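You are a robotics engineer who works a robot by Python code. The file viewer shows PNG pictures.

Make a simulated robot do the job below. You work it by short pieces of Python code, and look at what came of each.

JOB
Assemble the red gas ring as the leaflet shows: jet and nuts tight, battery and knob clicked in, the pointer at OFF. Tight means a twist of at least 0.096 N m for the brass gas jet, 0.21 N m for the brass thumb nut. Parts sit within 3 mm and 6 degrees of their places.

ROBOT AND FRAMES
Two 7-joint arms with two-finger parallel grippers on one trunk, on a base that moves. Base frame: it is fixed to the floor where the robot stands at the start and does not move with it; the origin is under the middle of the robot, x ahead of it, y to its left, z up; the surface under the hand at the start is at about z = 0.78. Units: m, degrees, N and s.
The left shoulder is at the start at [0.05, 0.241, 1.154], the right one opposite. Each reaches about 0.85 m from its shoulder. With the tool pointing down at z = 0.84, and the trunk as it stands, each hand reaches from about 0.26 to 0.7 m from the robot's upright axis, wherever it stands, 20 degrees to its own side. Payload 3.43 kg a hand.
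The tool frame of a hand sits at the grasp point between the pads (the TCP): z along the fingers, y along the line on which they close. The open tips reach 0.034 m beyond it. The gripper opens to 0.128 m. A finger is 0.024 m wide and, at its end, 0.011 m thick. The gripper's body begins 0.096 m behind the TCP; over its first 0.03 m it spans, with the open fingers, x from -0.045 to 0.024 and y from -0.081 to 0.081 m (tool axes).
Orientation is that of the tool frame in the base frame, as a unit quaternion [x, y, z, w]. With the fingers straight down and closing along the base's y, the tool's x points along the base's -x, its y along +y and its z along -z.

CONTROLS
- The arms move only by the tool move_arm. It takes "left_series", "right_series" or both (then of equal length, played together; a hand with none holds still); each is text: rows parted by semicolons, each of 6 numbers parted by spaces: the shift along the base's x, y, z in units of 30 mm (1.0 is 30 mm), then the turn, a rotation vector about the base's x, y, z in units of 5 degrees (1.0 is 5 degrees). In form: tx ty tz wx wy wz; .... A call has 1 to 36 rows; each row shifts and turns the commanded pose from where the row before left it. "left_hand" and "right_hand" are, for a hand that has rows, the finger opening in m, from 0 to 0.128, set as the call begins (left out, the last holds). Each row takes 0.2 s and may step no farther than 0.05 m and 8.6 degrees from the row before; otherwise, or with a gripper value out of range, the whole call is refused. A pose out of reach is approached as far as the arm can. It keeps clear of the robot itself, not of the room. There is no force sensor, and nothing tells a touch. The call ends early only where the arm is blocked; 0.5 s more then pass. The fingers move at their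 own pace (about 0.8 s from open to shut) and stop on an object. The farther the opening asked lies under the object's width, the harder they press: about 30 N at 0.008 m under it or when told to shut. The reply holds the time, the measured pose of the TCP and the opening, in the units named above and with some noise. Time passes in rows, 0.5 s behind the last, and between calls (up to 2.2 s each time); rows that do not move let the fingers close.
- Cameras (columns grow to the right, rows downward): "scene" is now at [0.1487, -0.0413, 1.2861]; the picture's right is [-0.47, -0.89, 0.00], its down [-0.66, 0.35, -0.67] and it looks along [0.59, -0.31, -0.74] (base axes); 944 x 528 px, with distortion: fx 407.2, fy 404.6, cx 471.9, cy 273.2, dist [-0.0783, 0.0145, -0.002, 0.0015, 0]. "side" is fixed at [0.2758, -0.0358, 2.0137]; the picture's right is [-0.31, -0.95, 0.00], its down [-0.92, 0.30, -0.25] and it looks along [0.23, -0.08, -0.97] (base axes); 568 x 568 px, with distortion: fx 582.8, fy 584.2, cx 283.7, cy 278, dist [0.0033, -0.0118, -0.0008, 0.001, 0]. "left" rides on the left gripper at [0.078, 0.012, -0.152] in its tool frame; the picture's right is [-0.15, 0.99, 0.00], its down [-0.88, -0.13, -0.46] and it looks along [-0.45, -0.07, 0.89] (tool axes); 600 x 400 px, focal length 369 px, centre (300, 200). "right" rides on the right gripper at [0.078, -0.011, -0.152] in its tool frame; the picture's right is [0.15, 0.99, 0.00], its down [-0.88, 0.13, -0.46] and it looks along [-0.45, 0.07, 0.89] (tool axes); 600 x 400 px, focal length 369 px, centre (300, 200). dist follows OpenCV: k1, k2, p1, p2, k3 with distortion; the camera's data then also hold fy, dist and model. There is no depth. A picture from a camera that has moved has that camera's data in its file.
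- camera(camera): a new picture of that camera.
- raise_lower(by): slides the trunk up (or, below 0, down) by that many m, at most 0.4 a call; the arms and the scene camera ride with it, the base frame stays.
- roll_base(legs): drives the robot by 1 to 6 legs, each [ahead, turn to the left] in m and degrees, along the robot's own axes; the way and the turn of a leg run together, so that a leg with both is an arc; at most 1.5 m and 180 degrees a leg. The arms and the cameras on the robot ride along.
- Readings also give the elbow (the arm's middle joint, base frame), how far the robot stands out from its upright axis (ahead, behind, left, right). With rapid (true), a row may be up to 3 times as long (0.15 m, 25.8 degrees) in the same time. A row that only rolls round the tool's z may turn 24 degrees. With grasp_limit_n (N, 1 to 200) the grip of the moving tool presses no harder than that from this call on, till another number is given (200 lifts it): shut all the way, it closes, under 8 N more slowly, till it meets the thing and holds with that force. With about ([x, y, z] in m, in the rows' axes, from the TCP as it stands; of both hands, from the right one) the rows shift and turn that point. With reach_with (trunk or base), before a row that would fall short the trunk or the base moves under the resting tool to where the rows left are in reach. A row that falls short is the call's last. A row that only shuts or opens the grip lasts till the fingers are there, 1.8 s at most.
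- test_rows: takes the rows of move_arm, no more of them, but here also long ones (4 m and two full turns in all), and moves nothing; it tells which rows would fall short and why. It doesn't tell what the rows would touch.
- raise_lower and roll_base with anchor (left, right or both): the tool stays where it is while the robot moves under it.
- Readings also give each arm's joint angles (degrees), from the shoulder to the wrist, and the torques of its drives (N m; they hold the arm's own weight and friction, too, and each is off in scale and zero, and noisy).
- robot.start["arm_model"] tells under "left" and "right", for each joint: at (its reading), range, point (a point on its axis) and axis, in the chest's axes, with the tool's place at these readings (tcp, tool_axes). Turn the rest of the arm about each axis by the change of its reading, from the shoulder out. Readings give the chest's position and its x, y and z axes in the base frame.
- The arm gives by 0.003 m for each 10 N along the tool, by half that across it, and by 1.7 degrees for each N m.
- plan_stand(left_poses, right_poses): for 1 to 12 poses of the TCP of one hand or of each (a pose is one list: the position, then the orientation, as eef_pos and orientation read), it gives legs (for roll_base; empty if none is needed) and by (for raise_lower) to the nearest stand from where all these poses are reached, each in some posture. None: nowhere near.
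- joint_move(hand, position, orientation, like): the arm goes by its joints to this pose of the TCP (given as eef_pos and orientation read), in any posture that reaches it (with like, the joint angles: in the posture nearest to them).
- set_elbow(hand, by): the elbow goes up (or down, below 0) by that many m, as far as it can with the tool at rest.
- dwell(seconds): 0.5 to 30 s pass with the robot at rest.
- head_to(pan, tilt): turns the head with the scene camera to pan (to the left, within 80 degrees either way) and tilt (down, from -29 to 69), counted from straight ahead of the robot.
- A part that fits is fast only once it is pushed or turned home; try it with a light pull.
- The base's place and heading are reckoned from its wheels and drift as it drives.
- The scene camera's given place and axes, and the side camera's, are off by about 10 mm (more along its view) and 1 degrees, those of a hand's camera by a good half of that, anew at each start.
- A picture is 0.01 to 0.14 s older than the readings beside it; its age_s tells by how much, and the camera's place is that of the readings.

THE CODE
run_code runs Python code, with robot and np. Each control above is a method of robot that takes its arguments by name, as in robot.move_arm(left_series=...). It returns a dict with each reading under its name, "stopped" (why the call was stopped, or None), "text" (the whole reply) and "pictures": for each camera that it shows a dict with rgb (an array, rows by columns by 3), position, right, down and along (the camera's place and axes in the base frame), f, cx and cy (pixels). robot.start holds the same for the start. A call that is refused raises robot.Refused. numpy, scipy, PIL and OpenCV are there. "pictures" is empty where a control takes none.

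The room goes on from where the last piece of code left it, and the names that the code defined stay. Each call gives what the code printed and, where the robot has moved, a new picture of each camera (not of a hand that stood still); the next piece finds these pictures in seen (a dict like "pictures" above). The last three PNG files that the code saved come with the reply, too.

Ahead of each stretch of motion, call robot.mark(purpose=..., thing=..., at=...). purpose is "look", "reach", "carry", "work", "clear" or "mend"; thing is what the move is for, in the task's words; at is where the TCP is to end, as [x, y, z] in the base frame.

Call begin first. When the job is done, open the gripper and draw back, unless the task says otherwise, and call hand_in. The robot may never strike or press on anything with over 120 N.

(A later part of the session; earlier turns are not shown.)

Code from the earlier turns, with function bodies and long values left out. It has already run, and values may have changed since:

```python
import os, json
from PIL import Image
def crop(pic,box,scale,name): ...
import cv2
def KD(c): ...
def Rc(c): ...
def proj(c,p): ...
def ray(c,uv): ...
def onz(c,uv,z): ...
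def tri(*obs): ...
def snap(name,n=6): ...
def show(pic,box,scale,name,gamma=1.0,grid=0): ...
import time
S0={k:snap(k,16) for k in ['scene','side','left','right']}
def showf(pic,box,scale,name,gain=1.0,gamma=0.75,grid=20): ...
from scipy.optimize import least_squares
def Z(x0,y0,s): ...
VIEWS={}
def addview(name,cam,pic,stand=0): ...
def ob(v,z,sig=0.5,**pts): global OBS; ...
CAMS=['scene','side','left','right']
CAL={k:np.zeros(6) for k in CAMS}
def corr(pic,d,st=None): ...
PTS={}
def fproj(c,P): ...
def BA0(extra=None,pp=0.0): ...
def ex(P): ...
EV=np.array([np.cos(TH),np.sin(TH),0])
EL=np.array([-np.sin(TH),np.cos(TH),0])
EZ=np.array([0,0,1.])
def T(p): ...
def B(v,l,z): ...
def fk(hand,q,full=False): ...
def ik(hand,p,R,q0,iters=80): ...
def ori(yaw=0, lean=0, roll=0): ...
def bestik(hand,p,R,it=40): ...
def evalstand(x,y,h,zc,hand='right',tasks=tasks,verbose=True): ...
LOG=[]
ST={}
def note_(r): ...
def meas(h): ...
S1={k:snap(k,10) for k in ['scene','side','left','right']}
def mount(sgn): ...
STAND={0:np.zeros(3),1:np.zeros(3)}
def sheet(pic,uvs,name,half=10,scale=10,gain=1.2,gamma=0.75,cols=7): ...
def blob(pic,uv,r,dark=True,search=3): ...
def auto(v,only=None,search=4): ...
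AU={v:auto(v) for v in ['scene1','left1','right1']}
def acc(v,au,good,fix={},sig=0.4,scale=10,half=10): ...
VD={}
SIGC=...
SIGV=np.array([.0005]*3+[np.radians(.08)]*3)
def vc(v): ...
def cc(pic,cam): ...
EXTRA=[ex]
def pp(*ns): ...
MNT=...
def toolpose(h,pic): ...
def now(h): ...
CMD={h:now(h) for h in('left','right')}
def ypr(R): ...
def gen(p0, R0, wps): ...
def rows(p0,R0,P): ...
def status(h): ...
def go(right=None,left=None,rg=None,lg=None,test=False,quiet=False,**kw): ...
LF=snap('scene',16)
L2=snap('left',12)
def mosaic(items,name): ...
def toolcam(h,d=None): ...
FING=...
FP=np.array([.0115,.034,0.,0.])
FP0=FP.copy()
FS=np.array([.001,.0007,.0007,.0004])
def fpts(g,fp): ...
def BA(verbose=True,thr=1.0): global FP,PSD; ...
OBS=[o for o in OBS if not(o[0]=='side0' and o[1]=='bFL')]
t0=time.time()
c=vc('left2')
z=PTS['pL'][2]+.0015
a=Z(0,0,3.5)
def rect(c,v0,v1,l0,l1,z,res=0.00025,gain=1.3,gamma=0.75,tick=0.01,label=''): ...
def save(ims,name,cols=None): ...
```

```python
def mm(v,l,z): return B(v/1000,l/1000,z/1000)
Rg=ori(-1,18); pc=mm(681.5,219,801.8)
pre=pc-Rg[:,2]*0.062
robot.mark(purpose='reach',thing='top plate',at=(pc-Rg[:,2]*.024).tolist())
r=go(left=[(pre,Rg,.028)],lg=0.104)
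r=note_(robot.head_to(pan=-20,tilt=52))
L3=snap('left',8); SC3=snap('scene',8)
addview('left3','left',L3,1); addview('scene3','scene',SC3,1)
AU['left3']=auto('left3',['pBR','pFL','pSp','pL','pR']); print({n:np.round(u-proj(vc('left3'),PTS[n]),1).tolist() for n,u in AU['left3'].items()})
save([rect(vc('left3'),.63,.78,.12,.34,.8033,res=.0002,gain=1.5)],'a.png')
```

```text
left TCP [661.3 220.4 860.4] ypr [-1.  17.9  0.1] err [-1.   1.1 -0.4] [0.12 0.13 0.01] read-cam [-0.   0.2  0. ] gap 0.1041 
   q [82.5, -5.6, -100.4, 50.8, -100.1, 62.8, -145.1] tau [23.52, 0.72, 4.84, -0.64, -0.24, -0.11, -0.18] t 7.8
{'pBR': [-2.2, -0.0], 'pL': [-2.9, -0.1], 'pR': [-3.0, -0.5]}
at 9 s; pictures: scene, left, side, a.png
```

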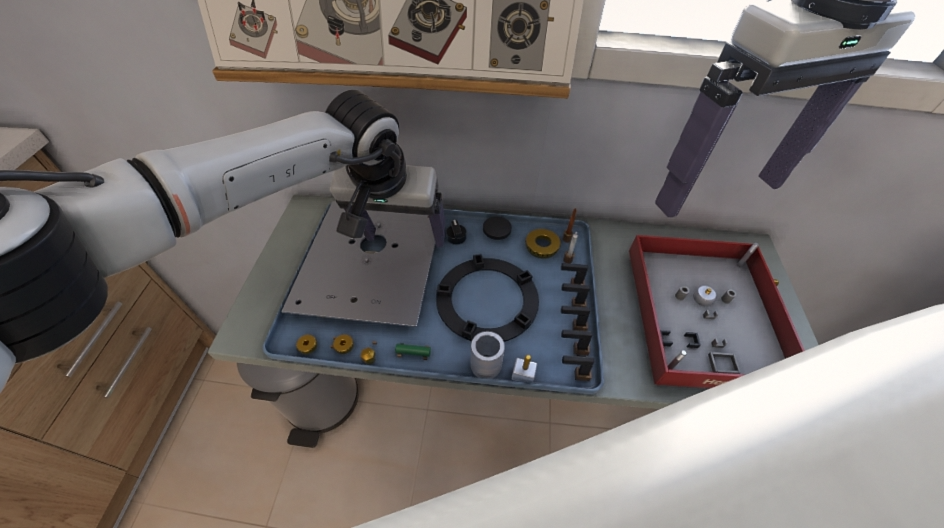

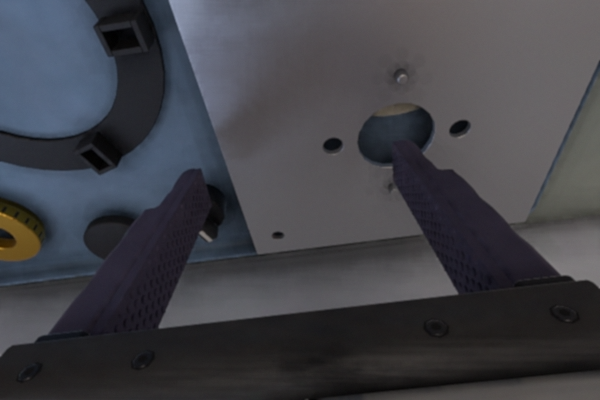

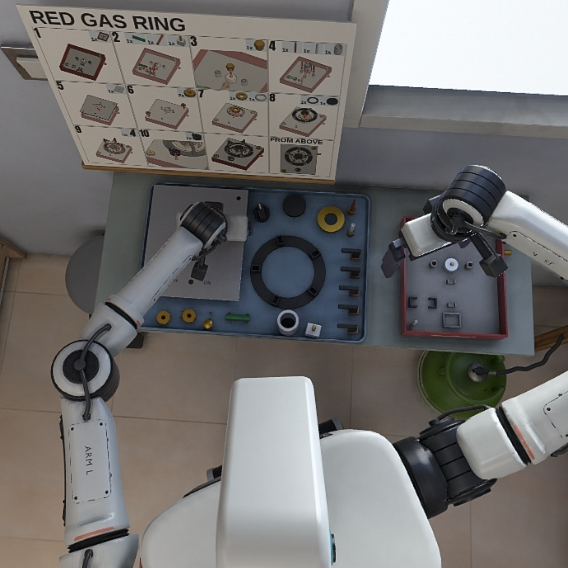

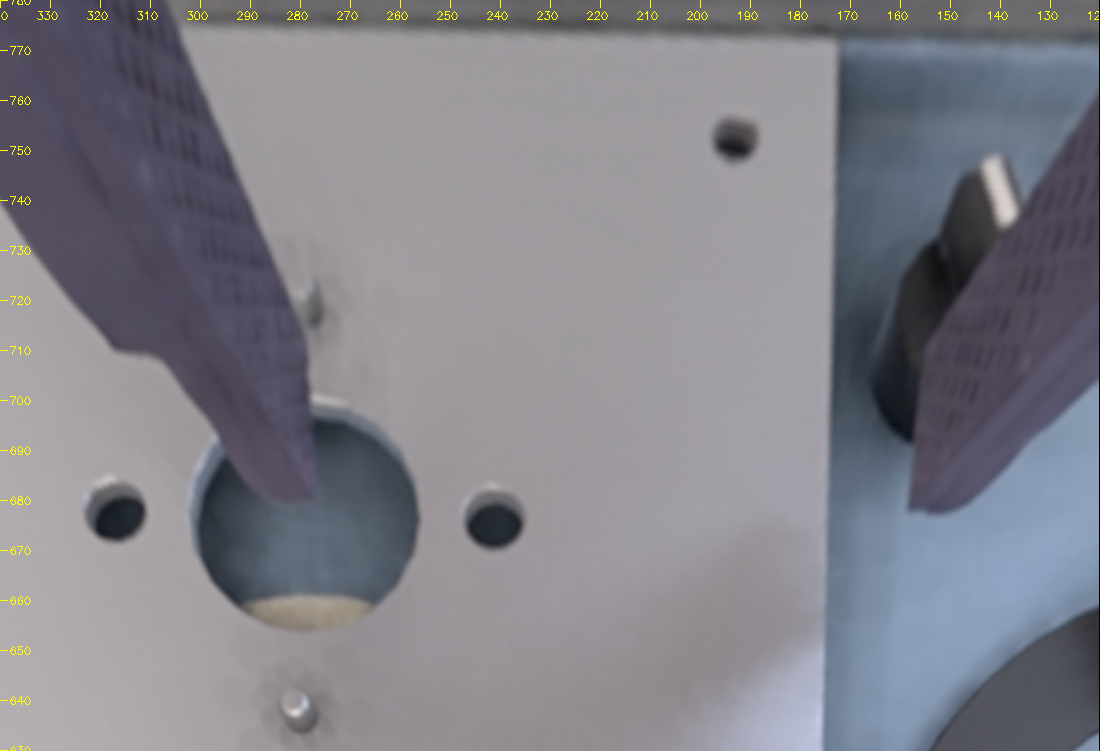

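```python
print(T(toolpose('left',L3)[0])*1000,ypr(toolpose('left',L3)[1])); status('left')
print(T(toolpose('left',L2)[0])*1000,ypr(toolpose('left',L2)[1]))
for nm,pic in [('r1',S1['right']),('rnow',robot.camera(camera='right')['pictures']['right'])]: print(nm,T(toolpose('right',pic)[0])*1000,ypr(toolpose('right',pic)[1]))
print(np.array([T(np.array(r['right_eef_pos']))*1000 for r in LOG[2:]]))
def fkw(h,st=None):
    st=st or ST; A=np.array(st['chest axes']).T; P,O=fk(h,st[h+'_joint angles']); return A@P+np.array(st['chest position']),A@O
print('fk',T(fkw('left')[0])*1000,ypr(fkw('left')[1]))
AU['scene3']=auto('scene3',['pFL','pSp','pR','nut1','nut2','sockL','sockR','postF','vtop','ign']); print({n:np.round(u-proj(vc('scene3'),PTS[n]),1).tolist() for n,u in AU['scene3'].items()})
R4=snap('right',8); print({n:np.round(blob(R4,AU['right1'][n],2.5,1)-AU['right1'][n],2).tolist() for n in ['sockL','sockR','pBR']})
sheet(SC3,AU['scene3'],'a.png')
showf(L3,(60,0,300,200),6,'b.png',1.8)
```

```text
[662.1599 219.4361 860.7931] [-1.0946 18.0571  0.0776]
left TCP [662.2 219.4 860.8] ypr [-1.1 18.1  0.1] err [-0.2  0.1  0. ] [ 0.07 -0.06 -0.07] read-cam [-0.8  1.4  0.1] gap 0.1041 
   q [82.5, -5.4, -100.5, 51.1, -100.2, 62.7, -145.0] tau [22.93, 0.3, 4.62, -0.93, -0.33, -0.1, -0.15] t 9.2
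[599.5737 346.4521 904.2194] [-0.2294 24.8827 -0.0014]
r1 [ 562.022  -153.9135 1086.7246] [24.582   0.0854  0.0444]
rnow [ 561.8906 -153.8519 1087.1765] [24.5872  0.1239  0.0421]
[[ 560.1647 -155.3851 1086.8   ]
 [ 559.979  -155.4593 1087.3   ]
 [ 559.979  -155.4593 1087.3   ]
 [ 559.9419 -155.3665 1087.3   ]
 [ 560.0719 -155.4222 1087.3   ]]
fk [661.0486 219.9678 859.5621] [-1.0589 17.9435  0.0731]
{'pFL': [0.1, 0.4], 'pSp': [0.1, 0.7], 'pR': [0.1, 0.5], 'nut1': [0.1, 0.3], 'nut2': [-0.3, 0.4], 'sockL': [0.4, 0.5], 'sockR': [0.5, 0.7], 'postF': [0.4, 0.7], 'vtop': [0.2, 0.4], 'ign': [-0.3, 0.8]}
{'sockL': [0.04, -0.43], 'sockR': [0.12, -0.26], 'pBR': [-0.3, -0.41]}
at 9 s; pictures: a.png, b.png
```

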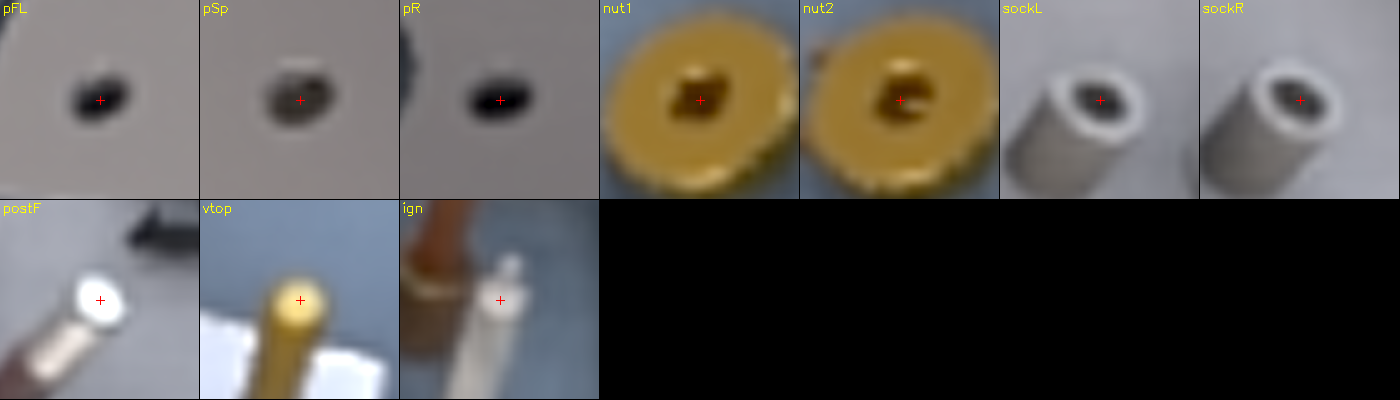

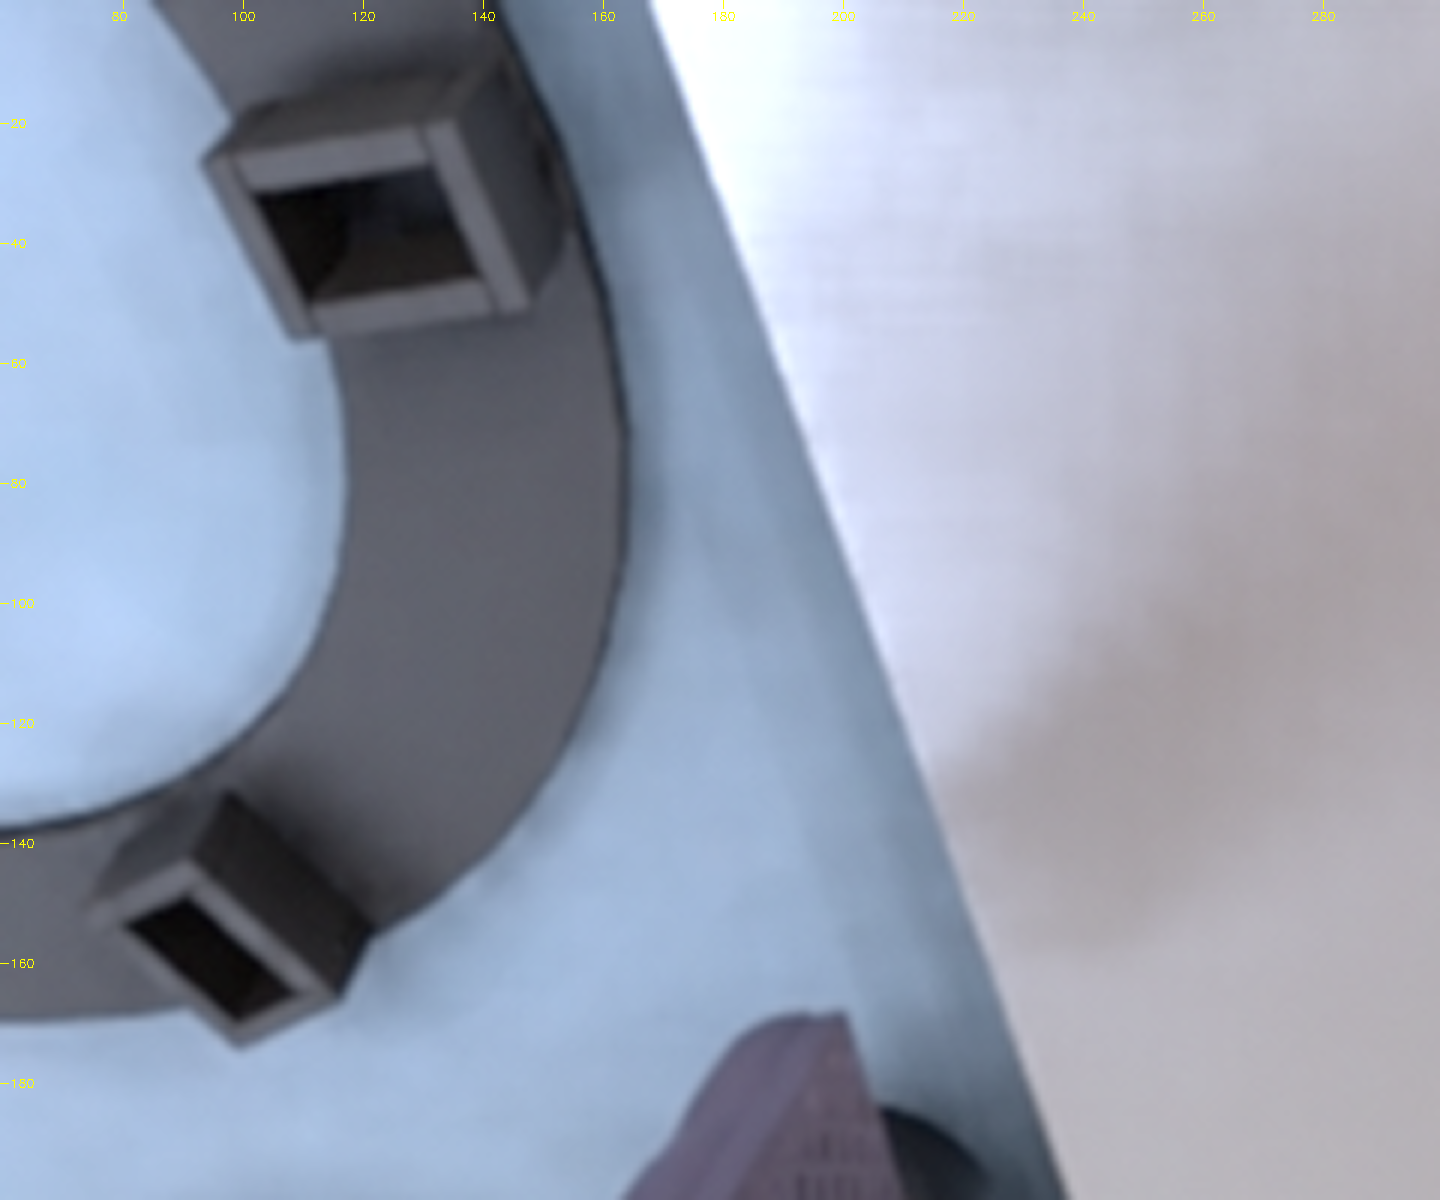

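```python
acc('scene3',AU['scene3'],list(AU['scene3']))
acc('left3',AU['left3'],list(AU['left3']))
ob('left3',Z(60,0,6),0.6,s5=(370,233),s1=(213,957))
c=vc('left3')
ob('left3',None,0.6,pinF=proj(c,mm(630+(750-704)*.2,340-297*.2,803.3)))
BA(); pp('pL','pR','pinF','pinB','pBR','s5','s1')
for v in VD: print(v,np.round(VD[v][:3]*1000,2),np.round(np.degrees(VD[v][3:]),2))
def overlay(c,segs,name,box=(0,0,600,400),s=2.5,gain=1.4,gamma=.75):
    x0,y0,x1,y1=box; showf(c,box,s,name,gain,gamma,20); im=np.array(Image.open(name))
    for P in segs:
        uv=(fproj(c,np.array(P))-[x0,y0]+.5)*s
        cv2.polylines(im,[np.round(uv*16).astype(np.int32)],False,(255,0,0),1,cv2.LINE_AA,4)
    Image.fromarray(im).save(name)
def circ(c,r,n=48): a=np.linspace(0,2*np.pi,n+1); return np.array(c)+r*np.c_[np.cos(a),np.sin(a),0*a]
def unrect(c,v1,l1,z,res,X,Y): return proj(c,B(v1-Y*res,l1-X*res,z))
save([rect(vc('left3'),.63,.72,.16,.33,PTS['pL'][2]+.0015,res=.00015,gain=1.5)],'a.png')
```

```text
cost 42.7 425 stand [-0.0004  0.0011 -0.0023] FP [ 0.0117  0.0339  0.0001 -0.    ]
scene [-2.2  9.4 -8.3] [ 0.12 -0.33  0.59] +- [1.3 1.8 1.4] [0.16 0.13 0.1 ]
side [ 3.1 -0.2 10.5] [-0.02 -0.04 -0.99] +- [4.4 5.3 2.3] [0.26 0.21 0.13]
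left [-2.4 -1.3 -2.9] [ 0.18 -0.85  0.1 ] +- [0.6 0.7 1.2] [0.14 0.15 0.08]
right [-2.7 -2.7 -0.8] [ 0.29 -0.31 -0.12] +- [0.6 0.7 1.1] [0.15 0.16 0.1 ]
  big left2 cap [0.2 1. ]
  fing right 0.128 [ 0.4  0.2 -0.1 -0.3 -0.1  0.1 -0.3 -0. ]
  fing left 0.128 [ 0.   0.4 -0.1 -0.1  0.4 -0.2 -0.1 -0.1]
  fing left 0.11 [-0.2 -0.1  0.  -0.1 -0.  -0.4 -0.1  0.6]
pL [678.4 318.6 801.2] [1.2 0.7 1.5]
pR [676.4 242.  802. ] [1.4 0.7 1.8]
pinF [637.4 280.6 806.8] [1.  0.6 1.5]
pinB [717.7 279.2 807.4] [1.5 1.  1.6]
pBR [752.8 193.6 802.3] [1.1 0.8 1.3]
s5 [597.4 147.6 798.7] [0.9 0.6 1.3]
s1 [662.3  97.9 799. ] [0.9 0.7 1.2]
scene0 [ 0.09  0.09 -0.11] [ 0.05 -0.03  0.  ]
side0 [ 0.01 -0.    0.02] [-0.   -0.   -0.01]
left0 [-0.05  0.02  0.17] [-0.01 -0.    0.  ]
right0 [ 0.11  0.28 -0.33] [ 0.07 -0.01 -0.  ]
scene1 [-0.12 -0.02 -0.02] [-0.01  0.02 -0.  ]
left1 [-0.18 -0.03  0.27] [-0.01  0.01 -0.05]
right1 [-0.12 -0.41 -0.07] [-0.06 -0.01  0.01]
left2 [-0.16  0.03 -0.19] [0.03 0.01 0.04]
left3 [0.6  0.04 0.07] [ 0.   -0.05 -0.  ]
scene3 [ 0.01 -0.04  0.12] [-0.03  0.01  0.01]
at 9 s; pictures: a.png
```

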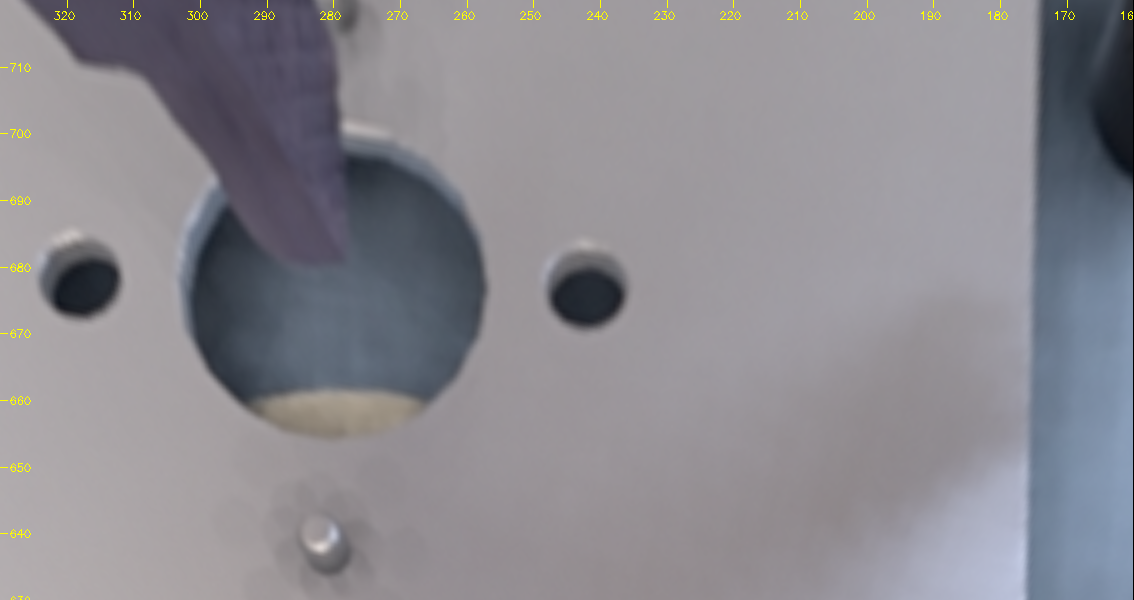

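```python
g1=mm(680.5,217.6,801.8)-Rg[:,2]*0.024; g2=mm(677.8,217.6,801.8)-Rg[:,2]*0.024
r=go(left=[(g1-Rg[:,2]*.012,Rg,.014),(g1,Rg,.006),(g2,Rg,.01)])
r=go(left=[('wait',1)],lg=0.0)
L4=snap('left',6); showf(L4,(170,90,470,260),4.5,'a.png',1.6)
```

```text
left TCP [668.  218.  823.7] ypr [-1.1 18.   0. ] err [-2.4  0.3 -0.9] [ 0.01 -0.   -0.11] read-cam [ 0.9  0.  -0.3] gap 0.1041 
   q [78.1, -9.4, -101.4, 42.3, -100.6, 59.2, -149.1] tau [23.65, 0.03, 3.91, -0.72, -0.28, -0.14, -0.17] t 10.6
left TCP [669.4 218.8 823.5] ypr [-1.1 18.1 -0.1] err [-1.   1.1 -1.1] [-0.11 -0.11 -0.14] read-cam [-0.4 -1.3  0.1] gap 0.0816 
   q [78.1, -9.3, -101.3, 42.4, -100.6, 59.1, -149.2] tau [23.21, 0.15, 3.93, -0.86, -0.4, -0.12, -0.14] t 11.7
at 12 s; pictures: scene, left, side, a.png
```

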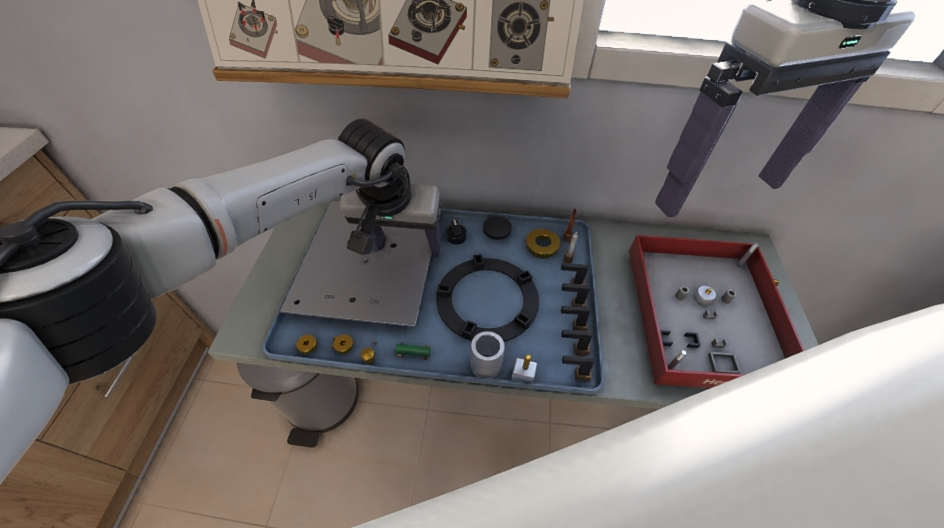

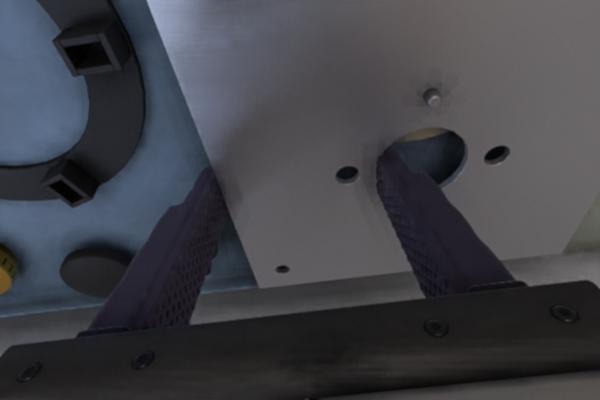

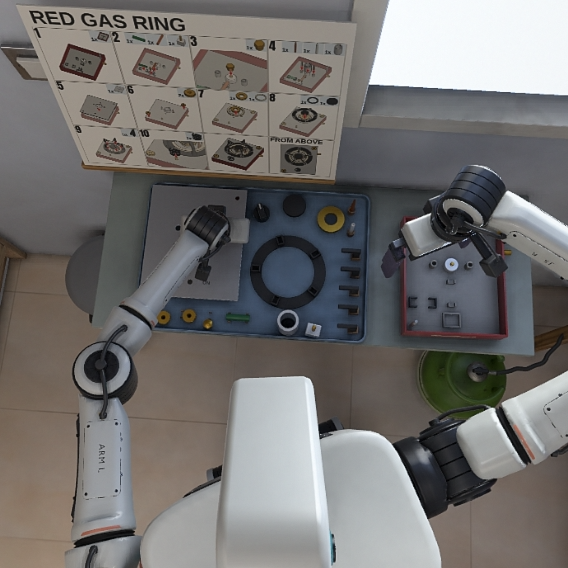

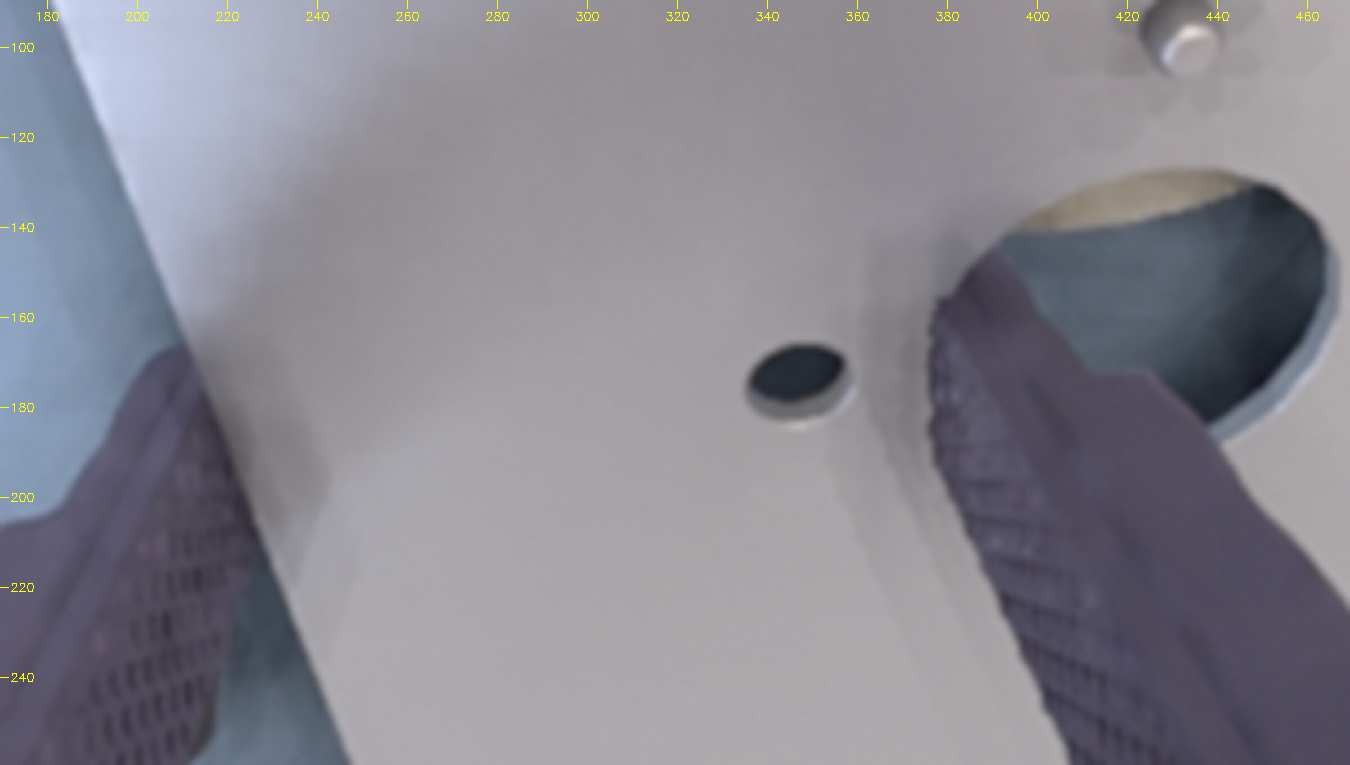

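```python
robot.mark(purpose='carry',thing='top plate',at=mm(600,470,880).tolist())
r=go(left=[(g2+B(-.002,0,.008),Rg,.003),(g2+B(-.008,0,.025),Rg,.006)])
L5=snap('left',6); SC5=snap('scene',6)
mosaic([(L4,(410,75,455,120),16,1.6),(L5,(410,75,455,120),16,1.6)],'a.png')
showf(SC5,(260,180,460,370),6,'b.png',1.3)
for nm,c in(('L4',L4),('L5',L5)): print(nm,blob(c,(347.5,173),6),blob(c,(497,153),6),blob(c,(282,269),3))
```

```text
left TCP [661.7 218.1 848.7] ypr [-1.1 18.   0.1] err [-0.7  0.3 -0.9] [ 0.06  0.03 -0.04] read-cam [ 0.7 -1.1 -0.2] gap 0.0816 
   q [81.3, -6.2, -101.0, 49.8, -100.6, 61.6, -145.2] tau [26.31, 0.42, 5.14, -0.96, -0.66, -0.13, -0.24] t 13.5
L4 [345.8175 173.3261] [497.6058 152.4475] [282.2116 268.281 ]
L5 [344.8979 173.5425] [498.4    152.0654] [284.0414 269.0087]
at 14 s; pictures: scene, left, side, a.png, b.png
```

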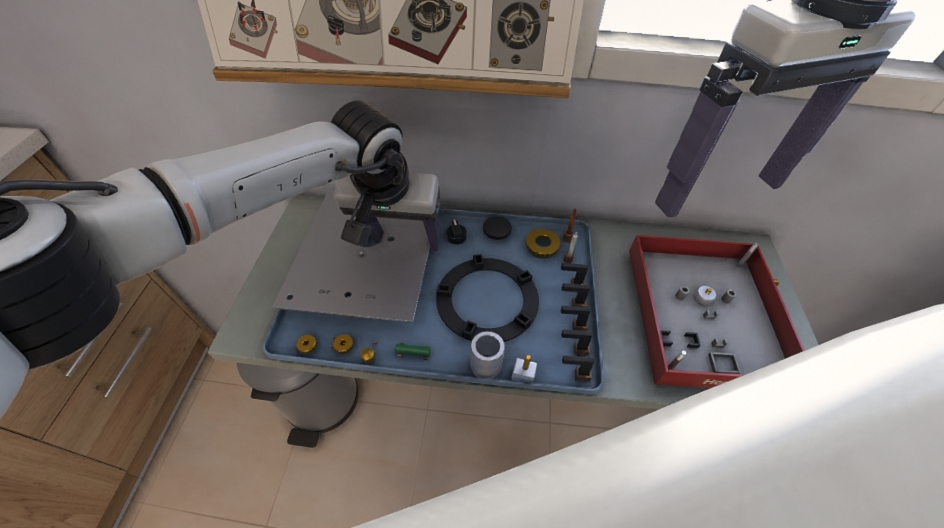

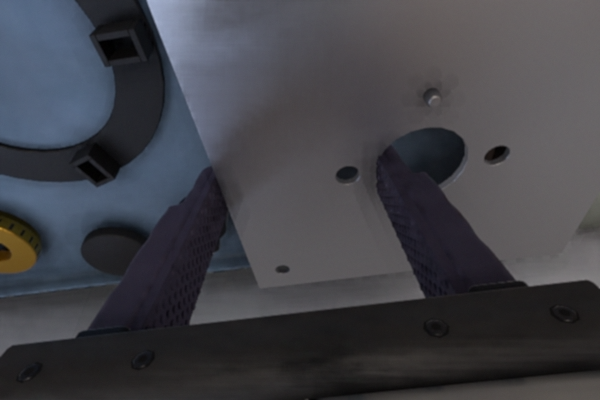

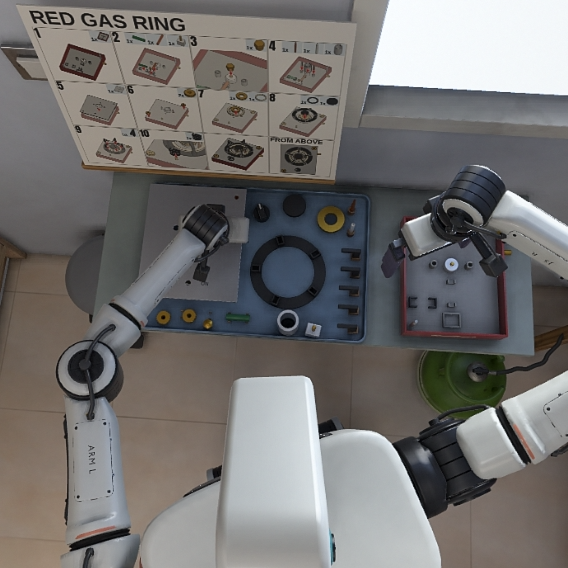

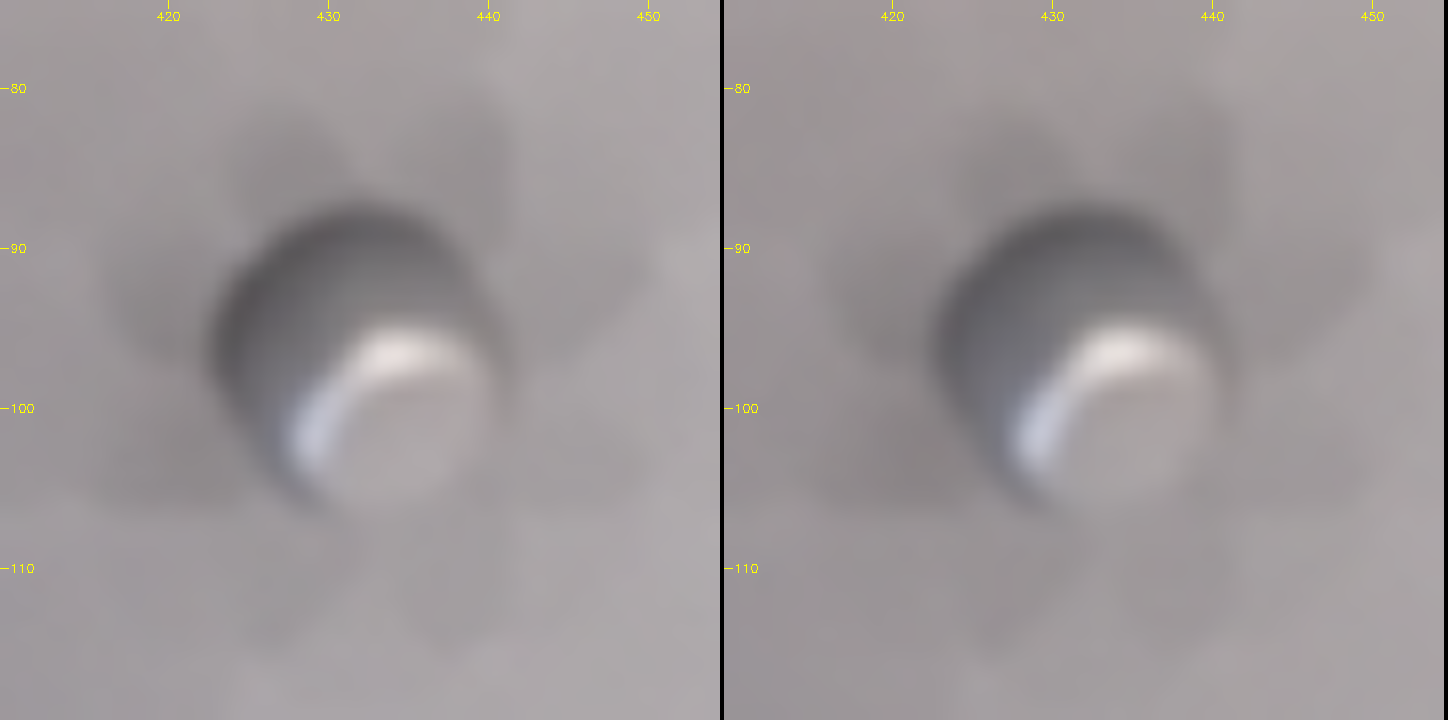

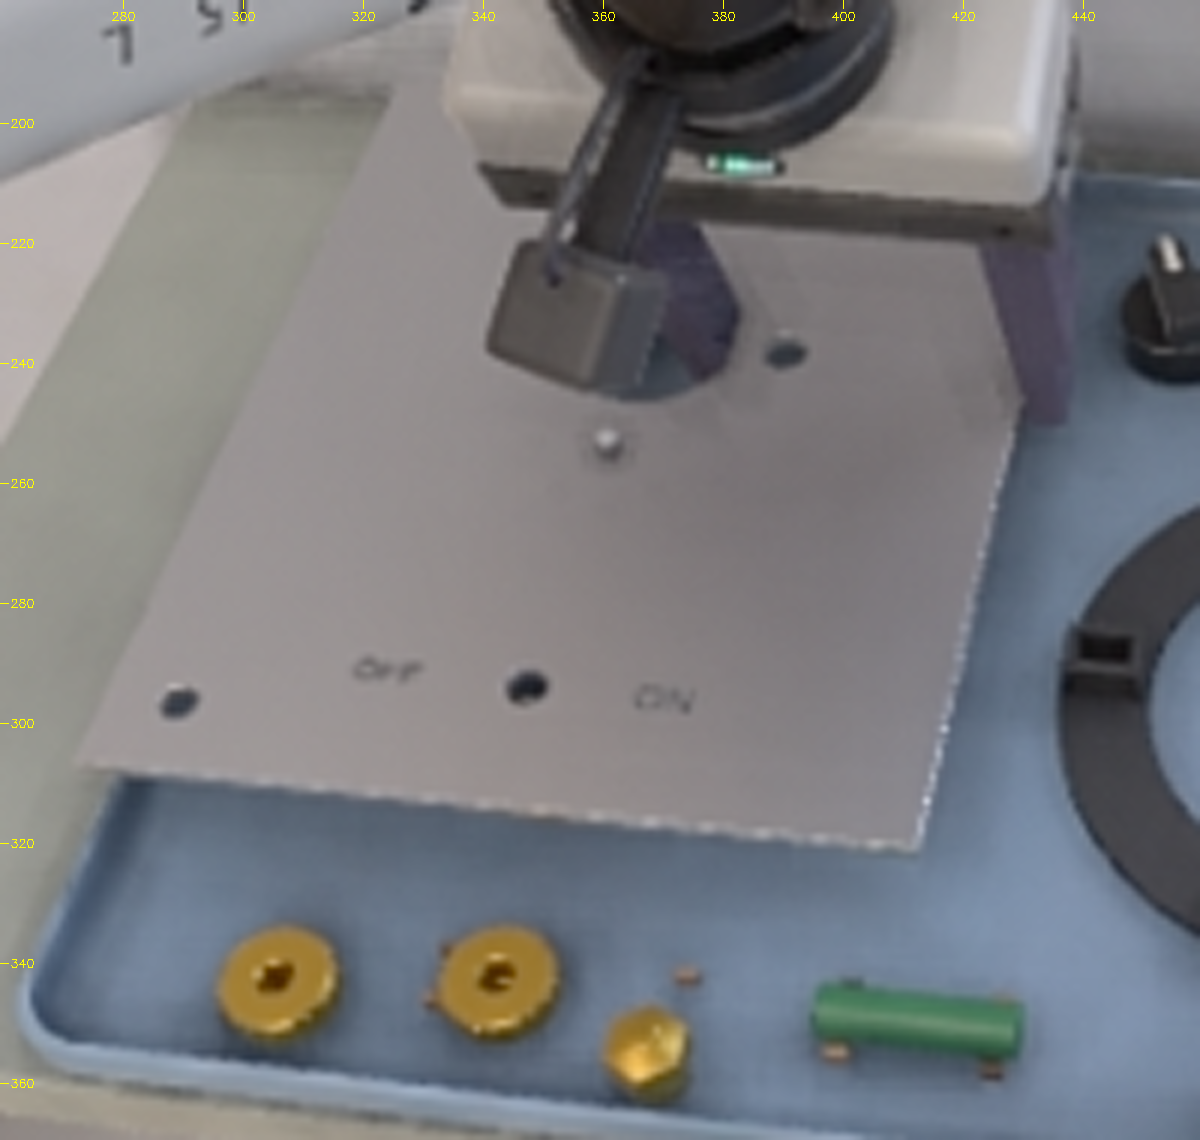

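```python
print(T(tri((cc(LF,'scene'),(192,377)),(vc('scene3'),(38,129)))[0]),tri((cc(LF,'scene'),(192,377)),(vc('scene3'),(38,129)))[1])
print(T(onz(cc(LF,'scene'),(40,436),0.9)),T(onz(cc(LF,'scene'),(128,335),0.97)))
w=[(mm(640,260,868),Rg,.015),(mm(590,440,890),Rg,.025),(mm(580,490,890),Rg,.017)]
go(left=w,test=True)
A=np.array(ST['chest axes']).T; o=np.array(ST['chest position'])
q,e,m=ik('left',A.T@(w[-1][0]-o),A.T@Rg,ST['left_joint angles']); print(q,T(A@fk('left',q,True)[2][3]+o))
# battery
save([rect(vc(v),.465,.52,.15,.31,.7915,res=.0002,label=v) for v in['left0','left1','scene1','scene3']],'a.png',2)
```

```text
[0.8194 0.9778 0.9101] [array([ 0.3, -0. ]), array([-0.3,  0.1])]
[0.5546 1.0527 0.9   ] [0.8352 1.2273 0.97  ]
15 rows every row is in reach
[  84.3445   33.5188  -94.95     69.5226  -95.3063   63.1188 -168.2061] [0.2131 0.5314 1.1631]
at 14 s; pictures: scene, side, a.png
```

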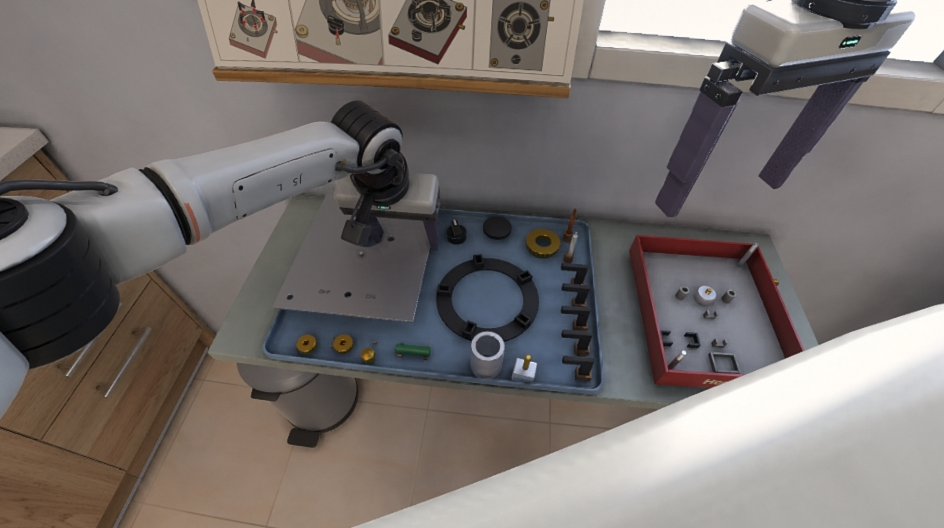

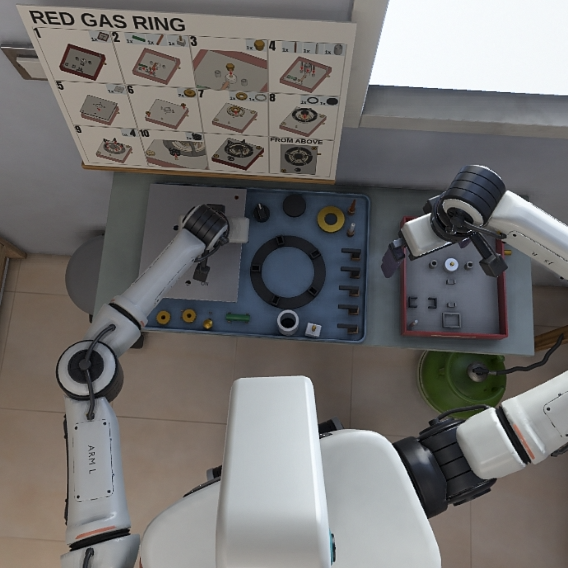

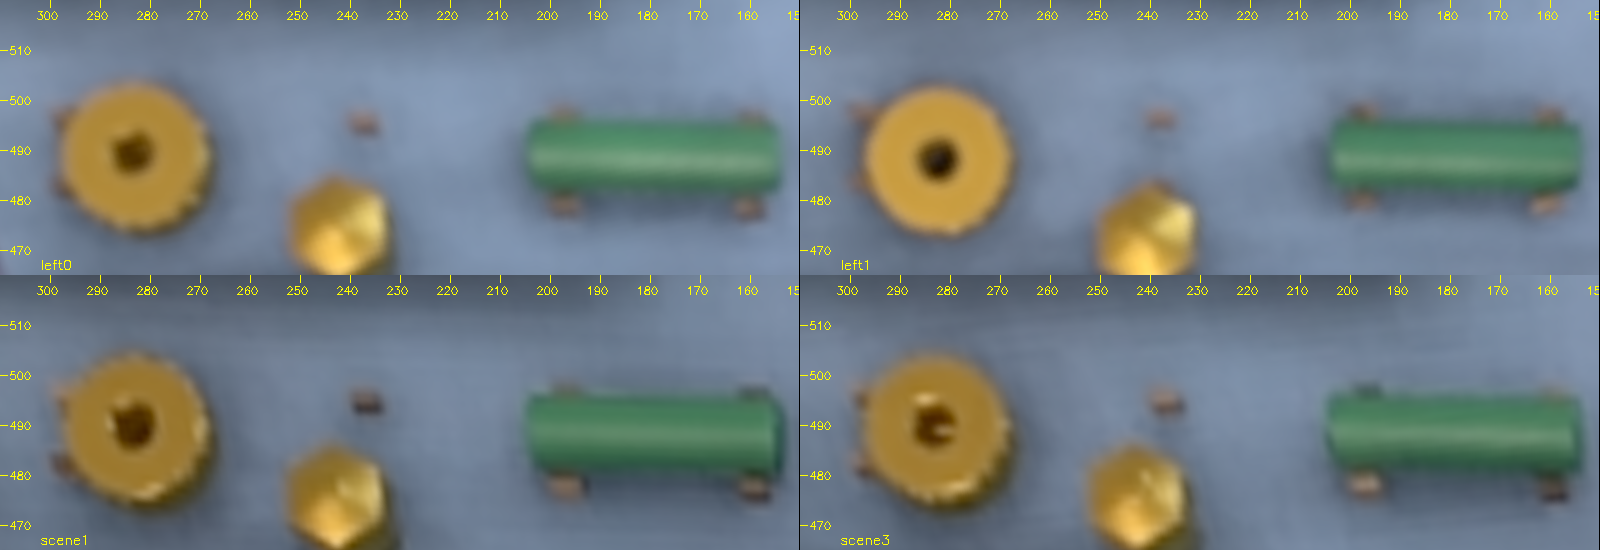

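```python
wr=[(mm(489,178.7,885),ori(-90.5),.03,6.5)]
go(left=w,right=wr,test=True)
robot.mark(purpose='reach',thing='battery',at=mm(489,178.7,820).tolist())
r=go(left=w,right=wr,rg=0.036)
```

```text
18 rows right hand would fall short: row 13, 14, 15, 16, 17, 18 (row 13: joint 1, 2 at its end (1 is at the shoulder); short by 0.004 m and 1.0 degrees; the last pose is in reach with the trunk moved by -0.2 m; with reach_with the robot looks for a place from which the rows are in reach)
right TCP [509.   82.4 943.5] ypr [-57.2  -0.4  -0.1] err [ 20.  -96.3  58.5] [ 0.39  0.19 33.27] read-cam [-1.3 -0.1  2.3] gap 0.0361 
   q [-65.8, 146.8, 59.1, 114.6, -77.4, 66.5, -24.9] tau [13.58, 0.9, 6.21, -1.02, 0.12, 0.05, 0.09] t 17.1
left TCP [586.1 458.2 890.1] ypr [-1.2 18.  -0. ] err [  6.1 -31.8   0.1] [-0.01 -0.01 -0.15] read-cam [ 0.4 -1.  -0.2] gap 0.0816 
   q [86.4, 30.7, -99.1, 71.7, -94.8, 61.4, -162.8] tau [26.98, 0.87, 7.58, -1.09, -0.44, -0.16, -0.25] t 17.1
at 17 s; pictures: scene, right, left, side
```

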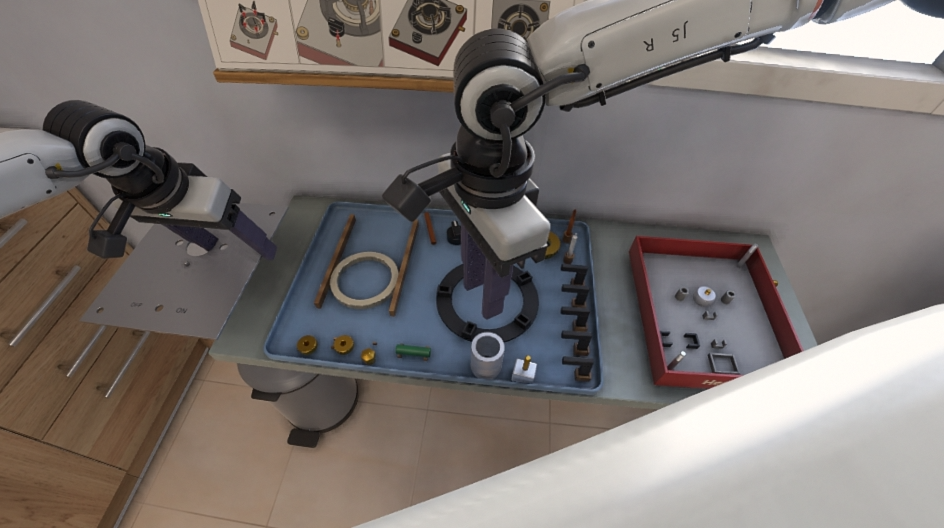

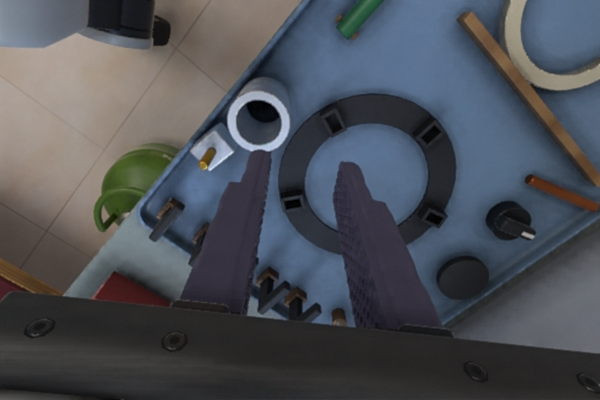

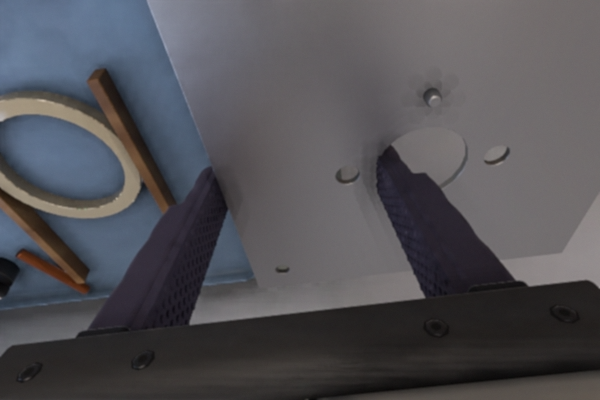

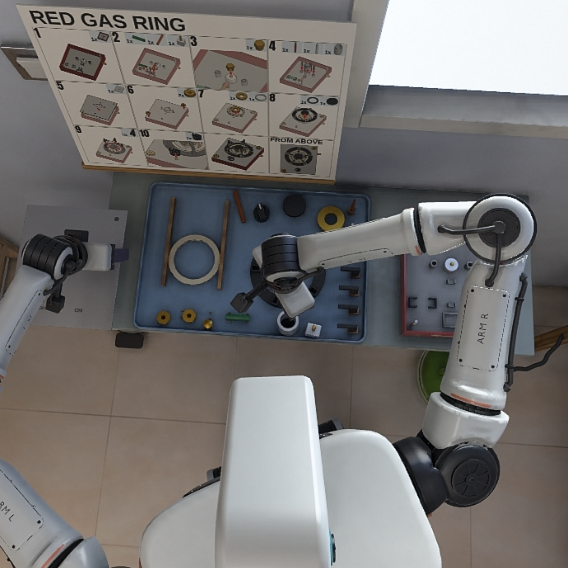

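```python
def go(right=None,left=None,rg=None,lg=None,test=False,quiet=False,check=True,**kw):
    Ps={h:gen(*CMD[h],w) for h,w in(('right',right),('left',left)) if w is not None}
    n=max(len(P) for P in Ps.values())
    for h in Ps: Ps[h]+=[Ps[h][-1]]*(n-len(Ps[h]))
    if test or check:
        k=int(np.ceil(n/36)); idx=list(range(n-1,-1,-k))[::-1]
        tx=robot.test_rows(**{h+'_series':rows(*CMD[h],[Ps[h][i] for i in idx]) for h in Ps})['text']
        if test: print(n,'rows',tx); return
        if 'short' in tx: raise RuntimeError(tx)
    for i in range(0,n,36):
        a={h+'_series':rows(*CMD[h],Ps[h][i:i+36]) for h in Ps}
        if rg is not None and i==0: a['right_hand']=rg
        if lg is not None and i==0: a['left_hand']=lg
        r=note_(robot.move_arm(**a,**kw))
        for h in Ps: CMD[h]=Ps[h][i:i+36][-1]
        odd=[l for l in r['text'].split('\n') if not any(l.startswith(s) for s in('time','left_','right_','trunk','robot x','stands','chest','head pan','left joints allow','right joints allow'))]
        if odd: print('ODD:',odd)
        if r.get('stopped') or any('short' in l or 'block' in l for l in odd):
            for h in Ps: CMD[h]=now(h)
            for h in Ps: status(h)
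            raise RuntimeError('stopped')
    if not quiet:
        for h in Ps: status(h)
    return r
print(LOG[-1]['text'])
R5=snap('right',8); SC6=snap('scene',8); SD6=snap('side',8); L6=snap('left',8)
addview('right5','right',R5,1)
showf(R5,(170,60,480,250),4.5,'a.png',1.4,.75,20)
showf(R5,(420,0,600,310),4,'b.png',1.4,.75,20)
showf(R5,(235,130,385,200),9,'c.png',1.6,.7,10)
```

```text
time: 17.1
left_eef_pos: [0.7144, 0.2067, 0.8899]
left_orientation: [0.196, 0.968, -0.031, 0.153]
left_finger_gap: 0.0816
left_joint angles: [86.4, 30.7, -99.1, 71.7, -94.8, 61.4, -162.8]
left_joint torques: [26.98, 0.87, 7.58, -1.09, -0.44, -0.16, -0.25]
left_elbow: [0.4009, 0.3998, 1.174]
right_eef_pos: [0.502, -0.1121, 0.9458]
right_orientation: [0.636, 0.772, 0.002, -0.003]
right_finger_gap: 0.0361
right_joint angles: [-65.8, 146.8, 59.1, 114.6, -77.4, 66.5, -24.9]
right_joint torques: [13.58, 0.9, 6.21, -1.02, 0.12, 0.05, 0.09]
right_elbow: [0.4181, -0.3778, 1.2938]
right hand out of reach, approached as far as the arm can: row 13 (row 13: joint 1, 2 at its end (1 is at the shoulder); short by 0.005 m and 1.0 degrees)
left joints allow a turn about the tool's z of: [10.0, -330.0]
right joints allow a turn about the tool's z of: [190.0, -140.0]
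trunk travel left (down, up): [-0.365, 0.036]
robot x, y, heading: [0.0956, 0.0002, 2.9]
stands out: [0.668, 0.28, 0.45, 0.466]
chest position: [0.0978, 0.0024, 1.1947]
chest axes: [[0.9987, 0.0505, -0.0004], [-0.0505, 0.9987, -0.0002], [0.0004, 0.0002, 1.0]]
head pan, tilt: [-20.0, 51.9]
at 17 s; pictures: a.png, b.png, c.png
```

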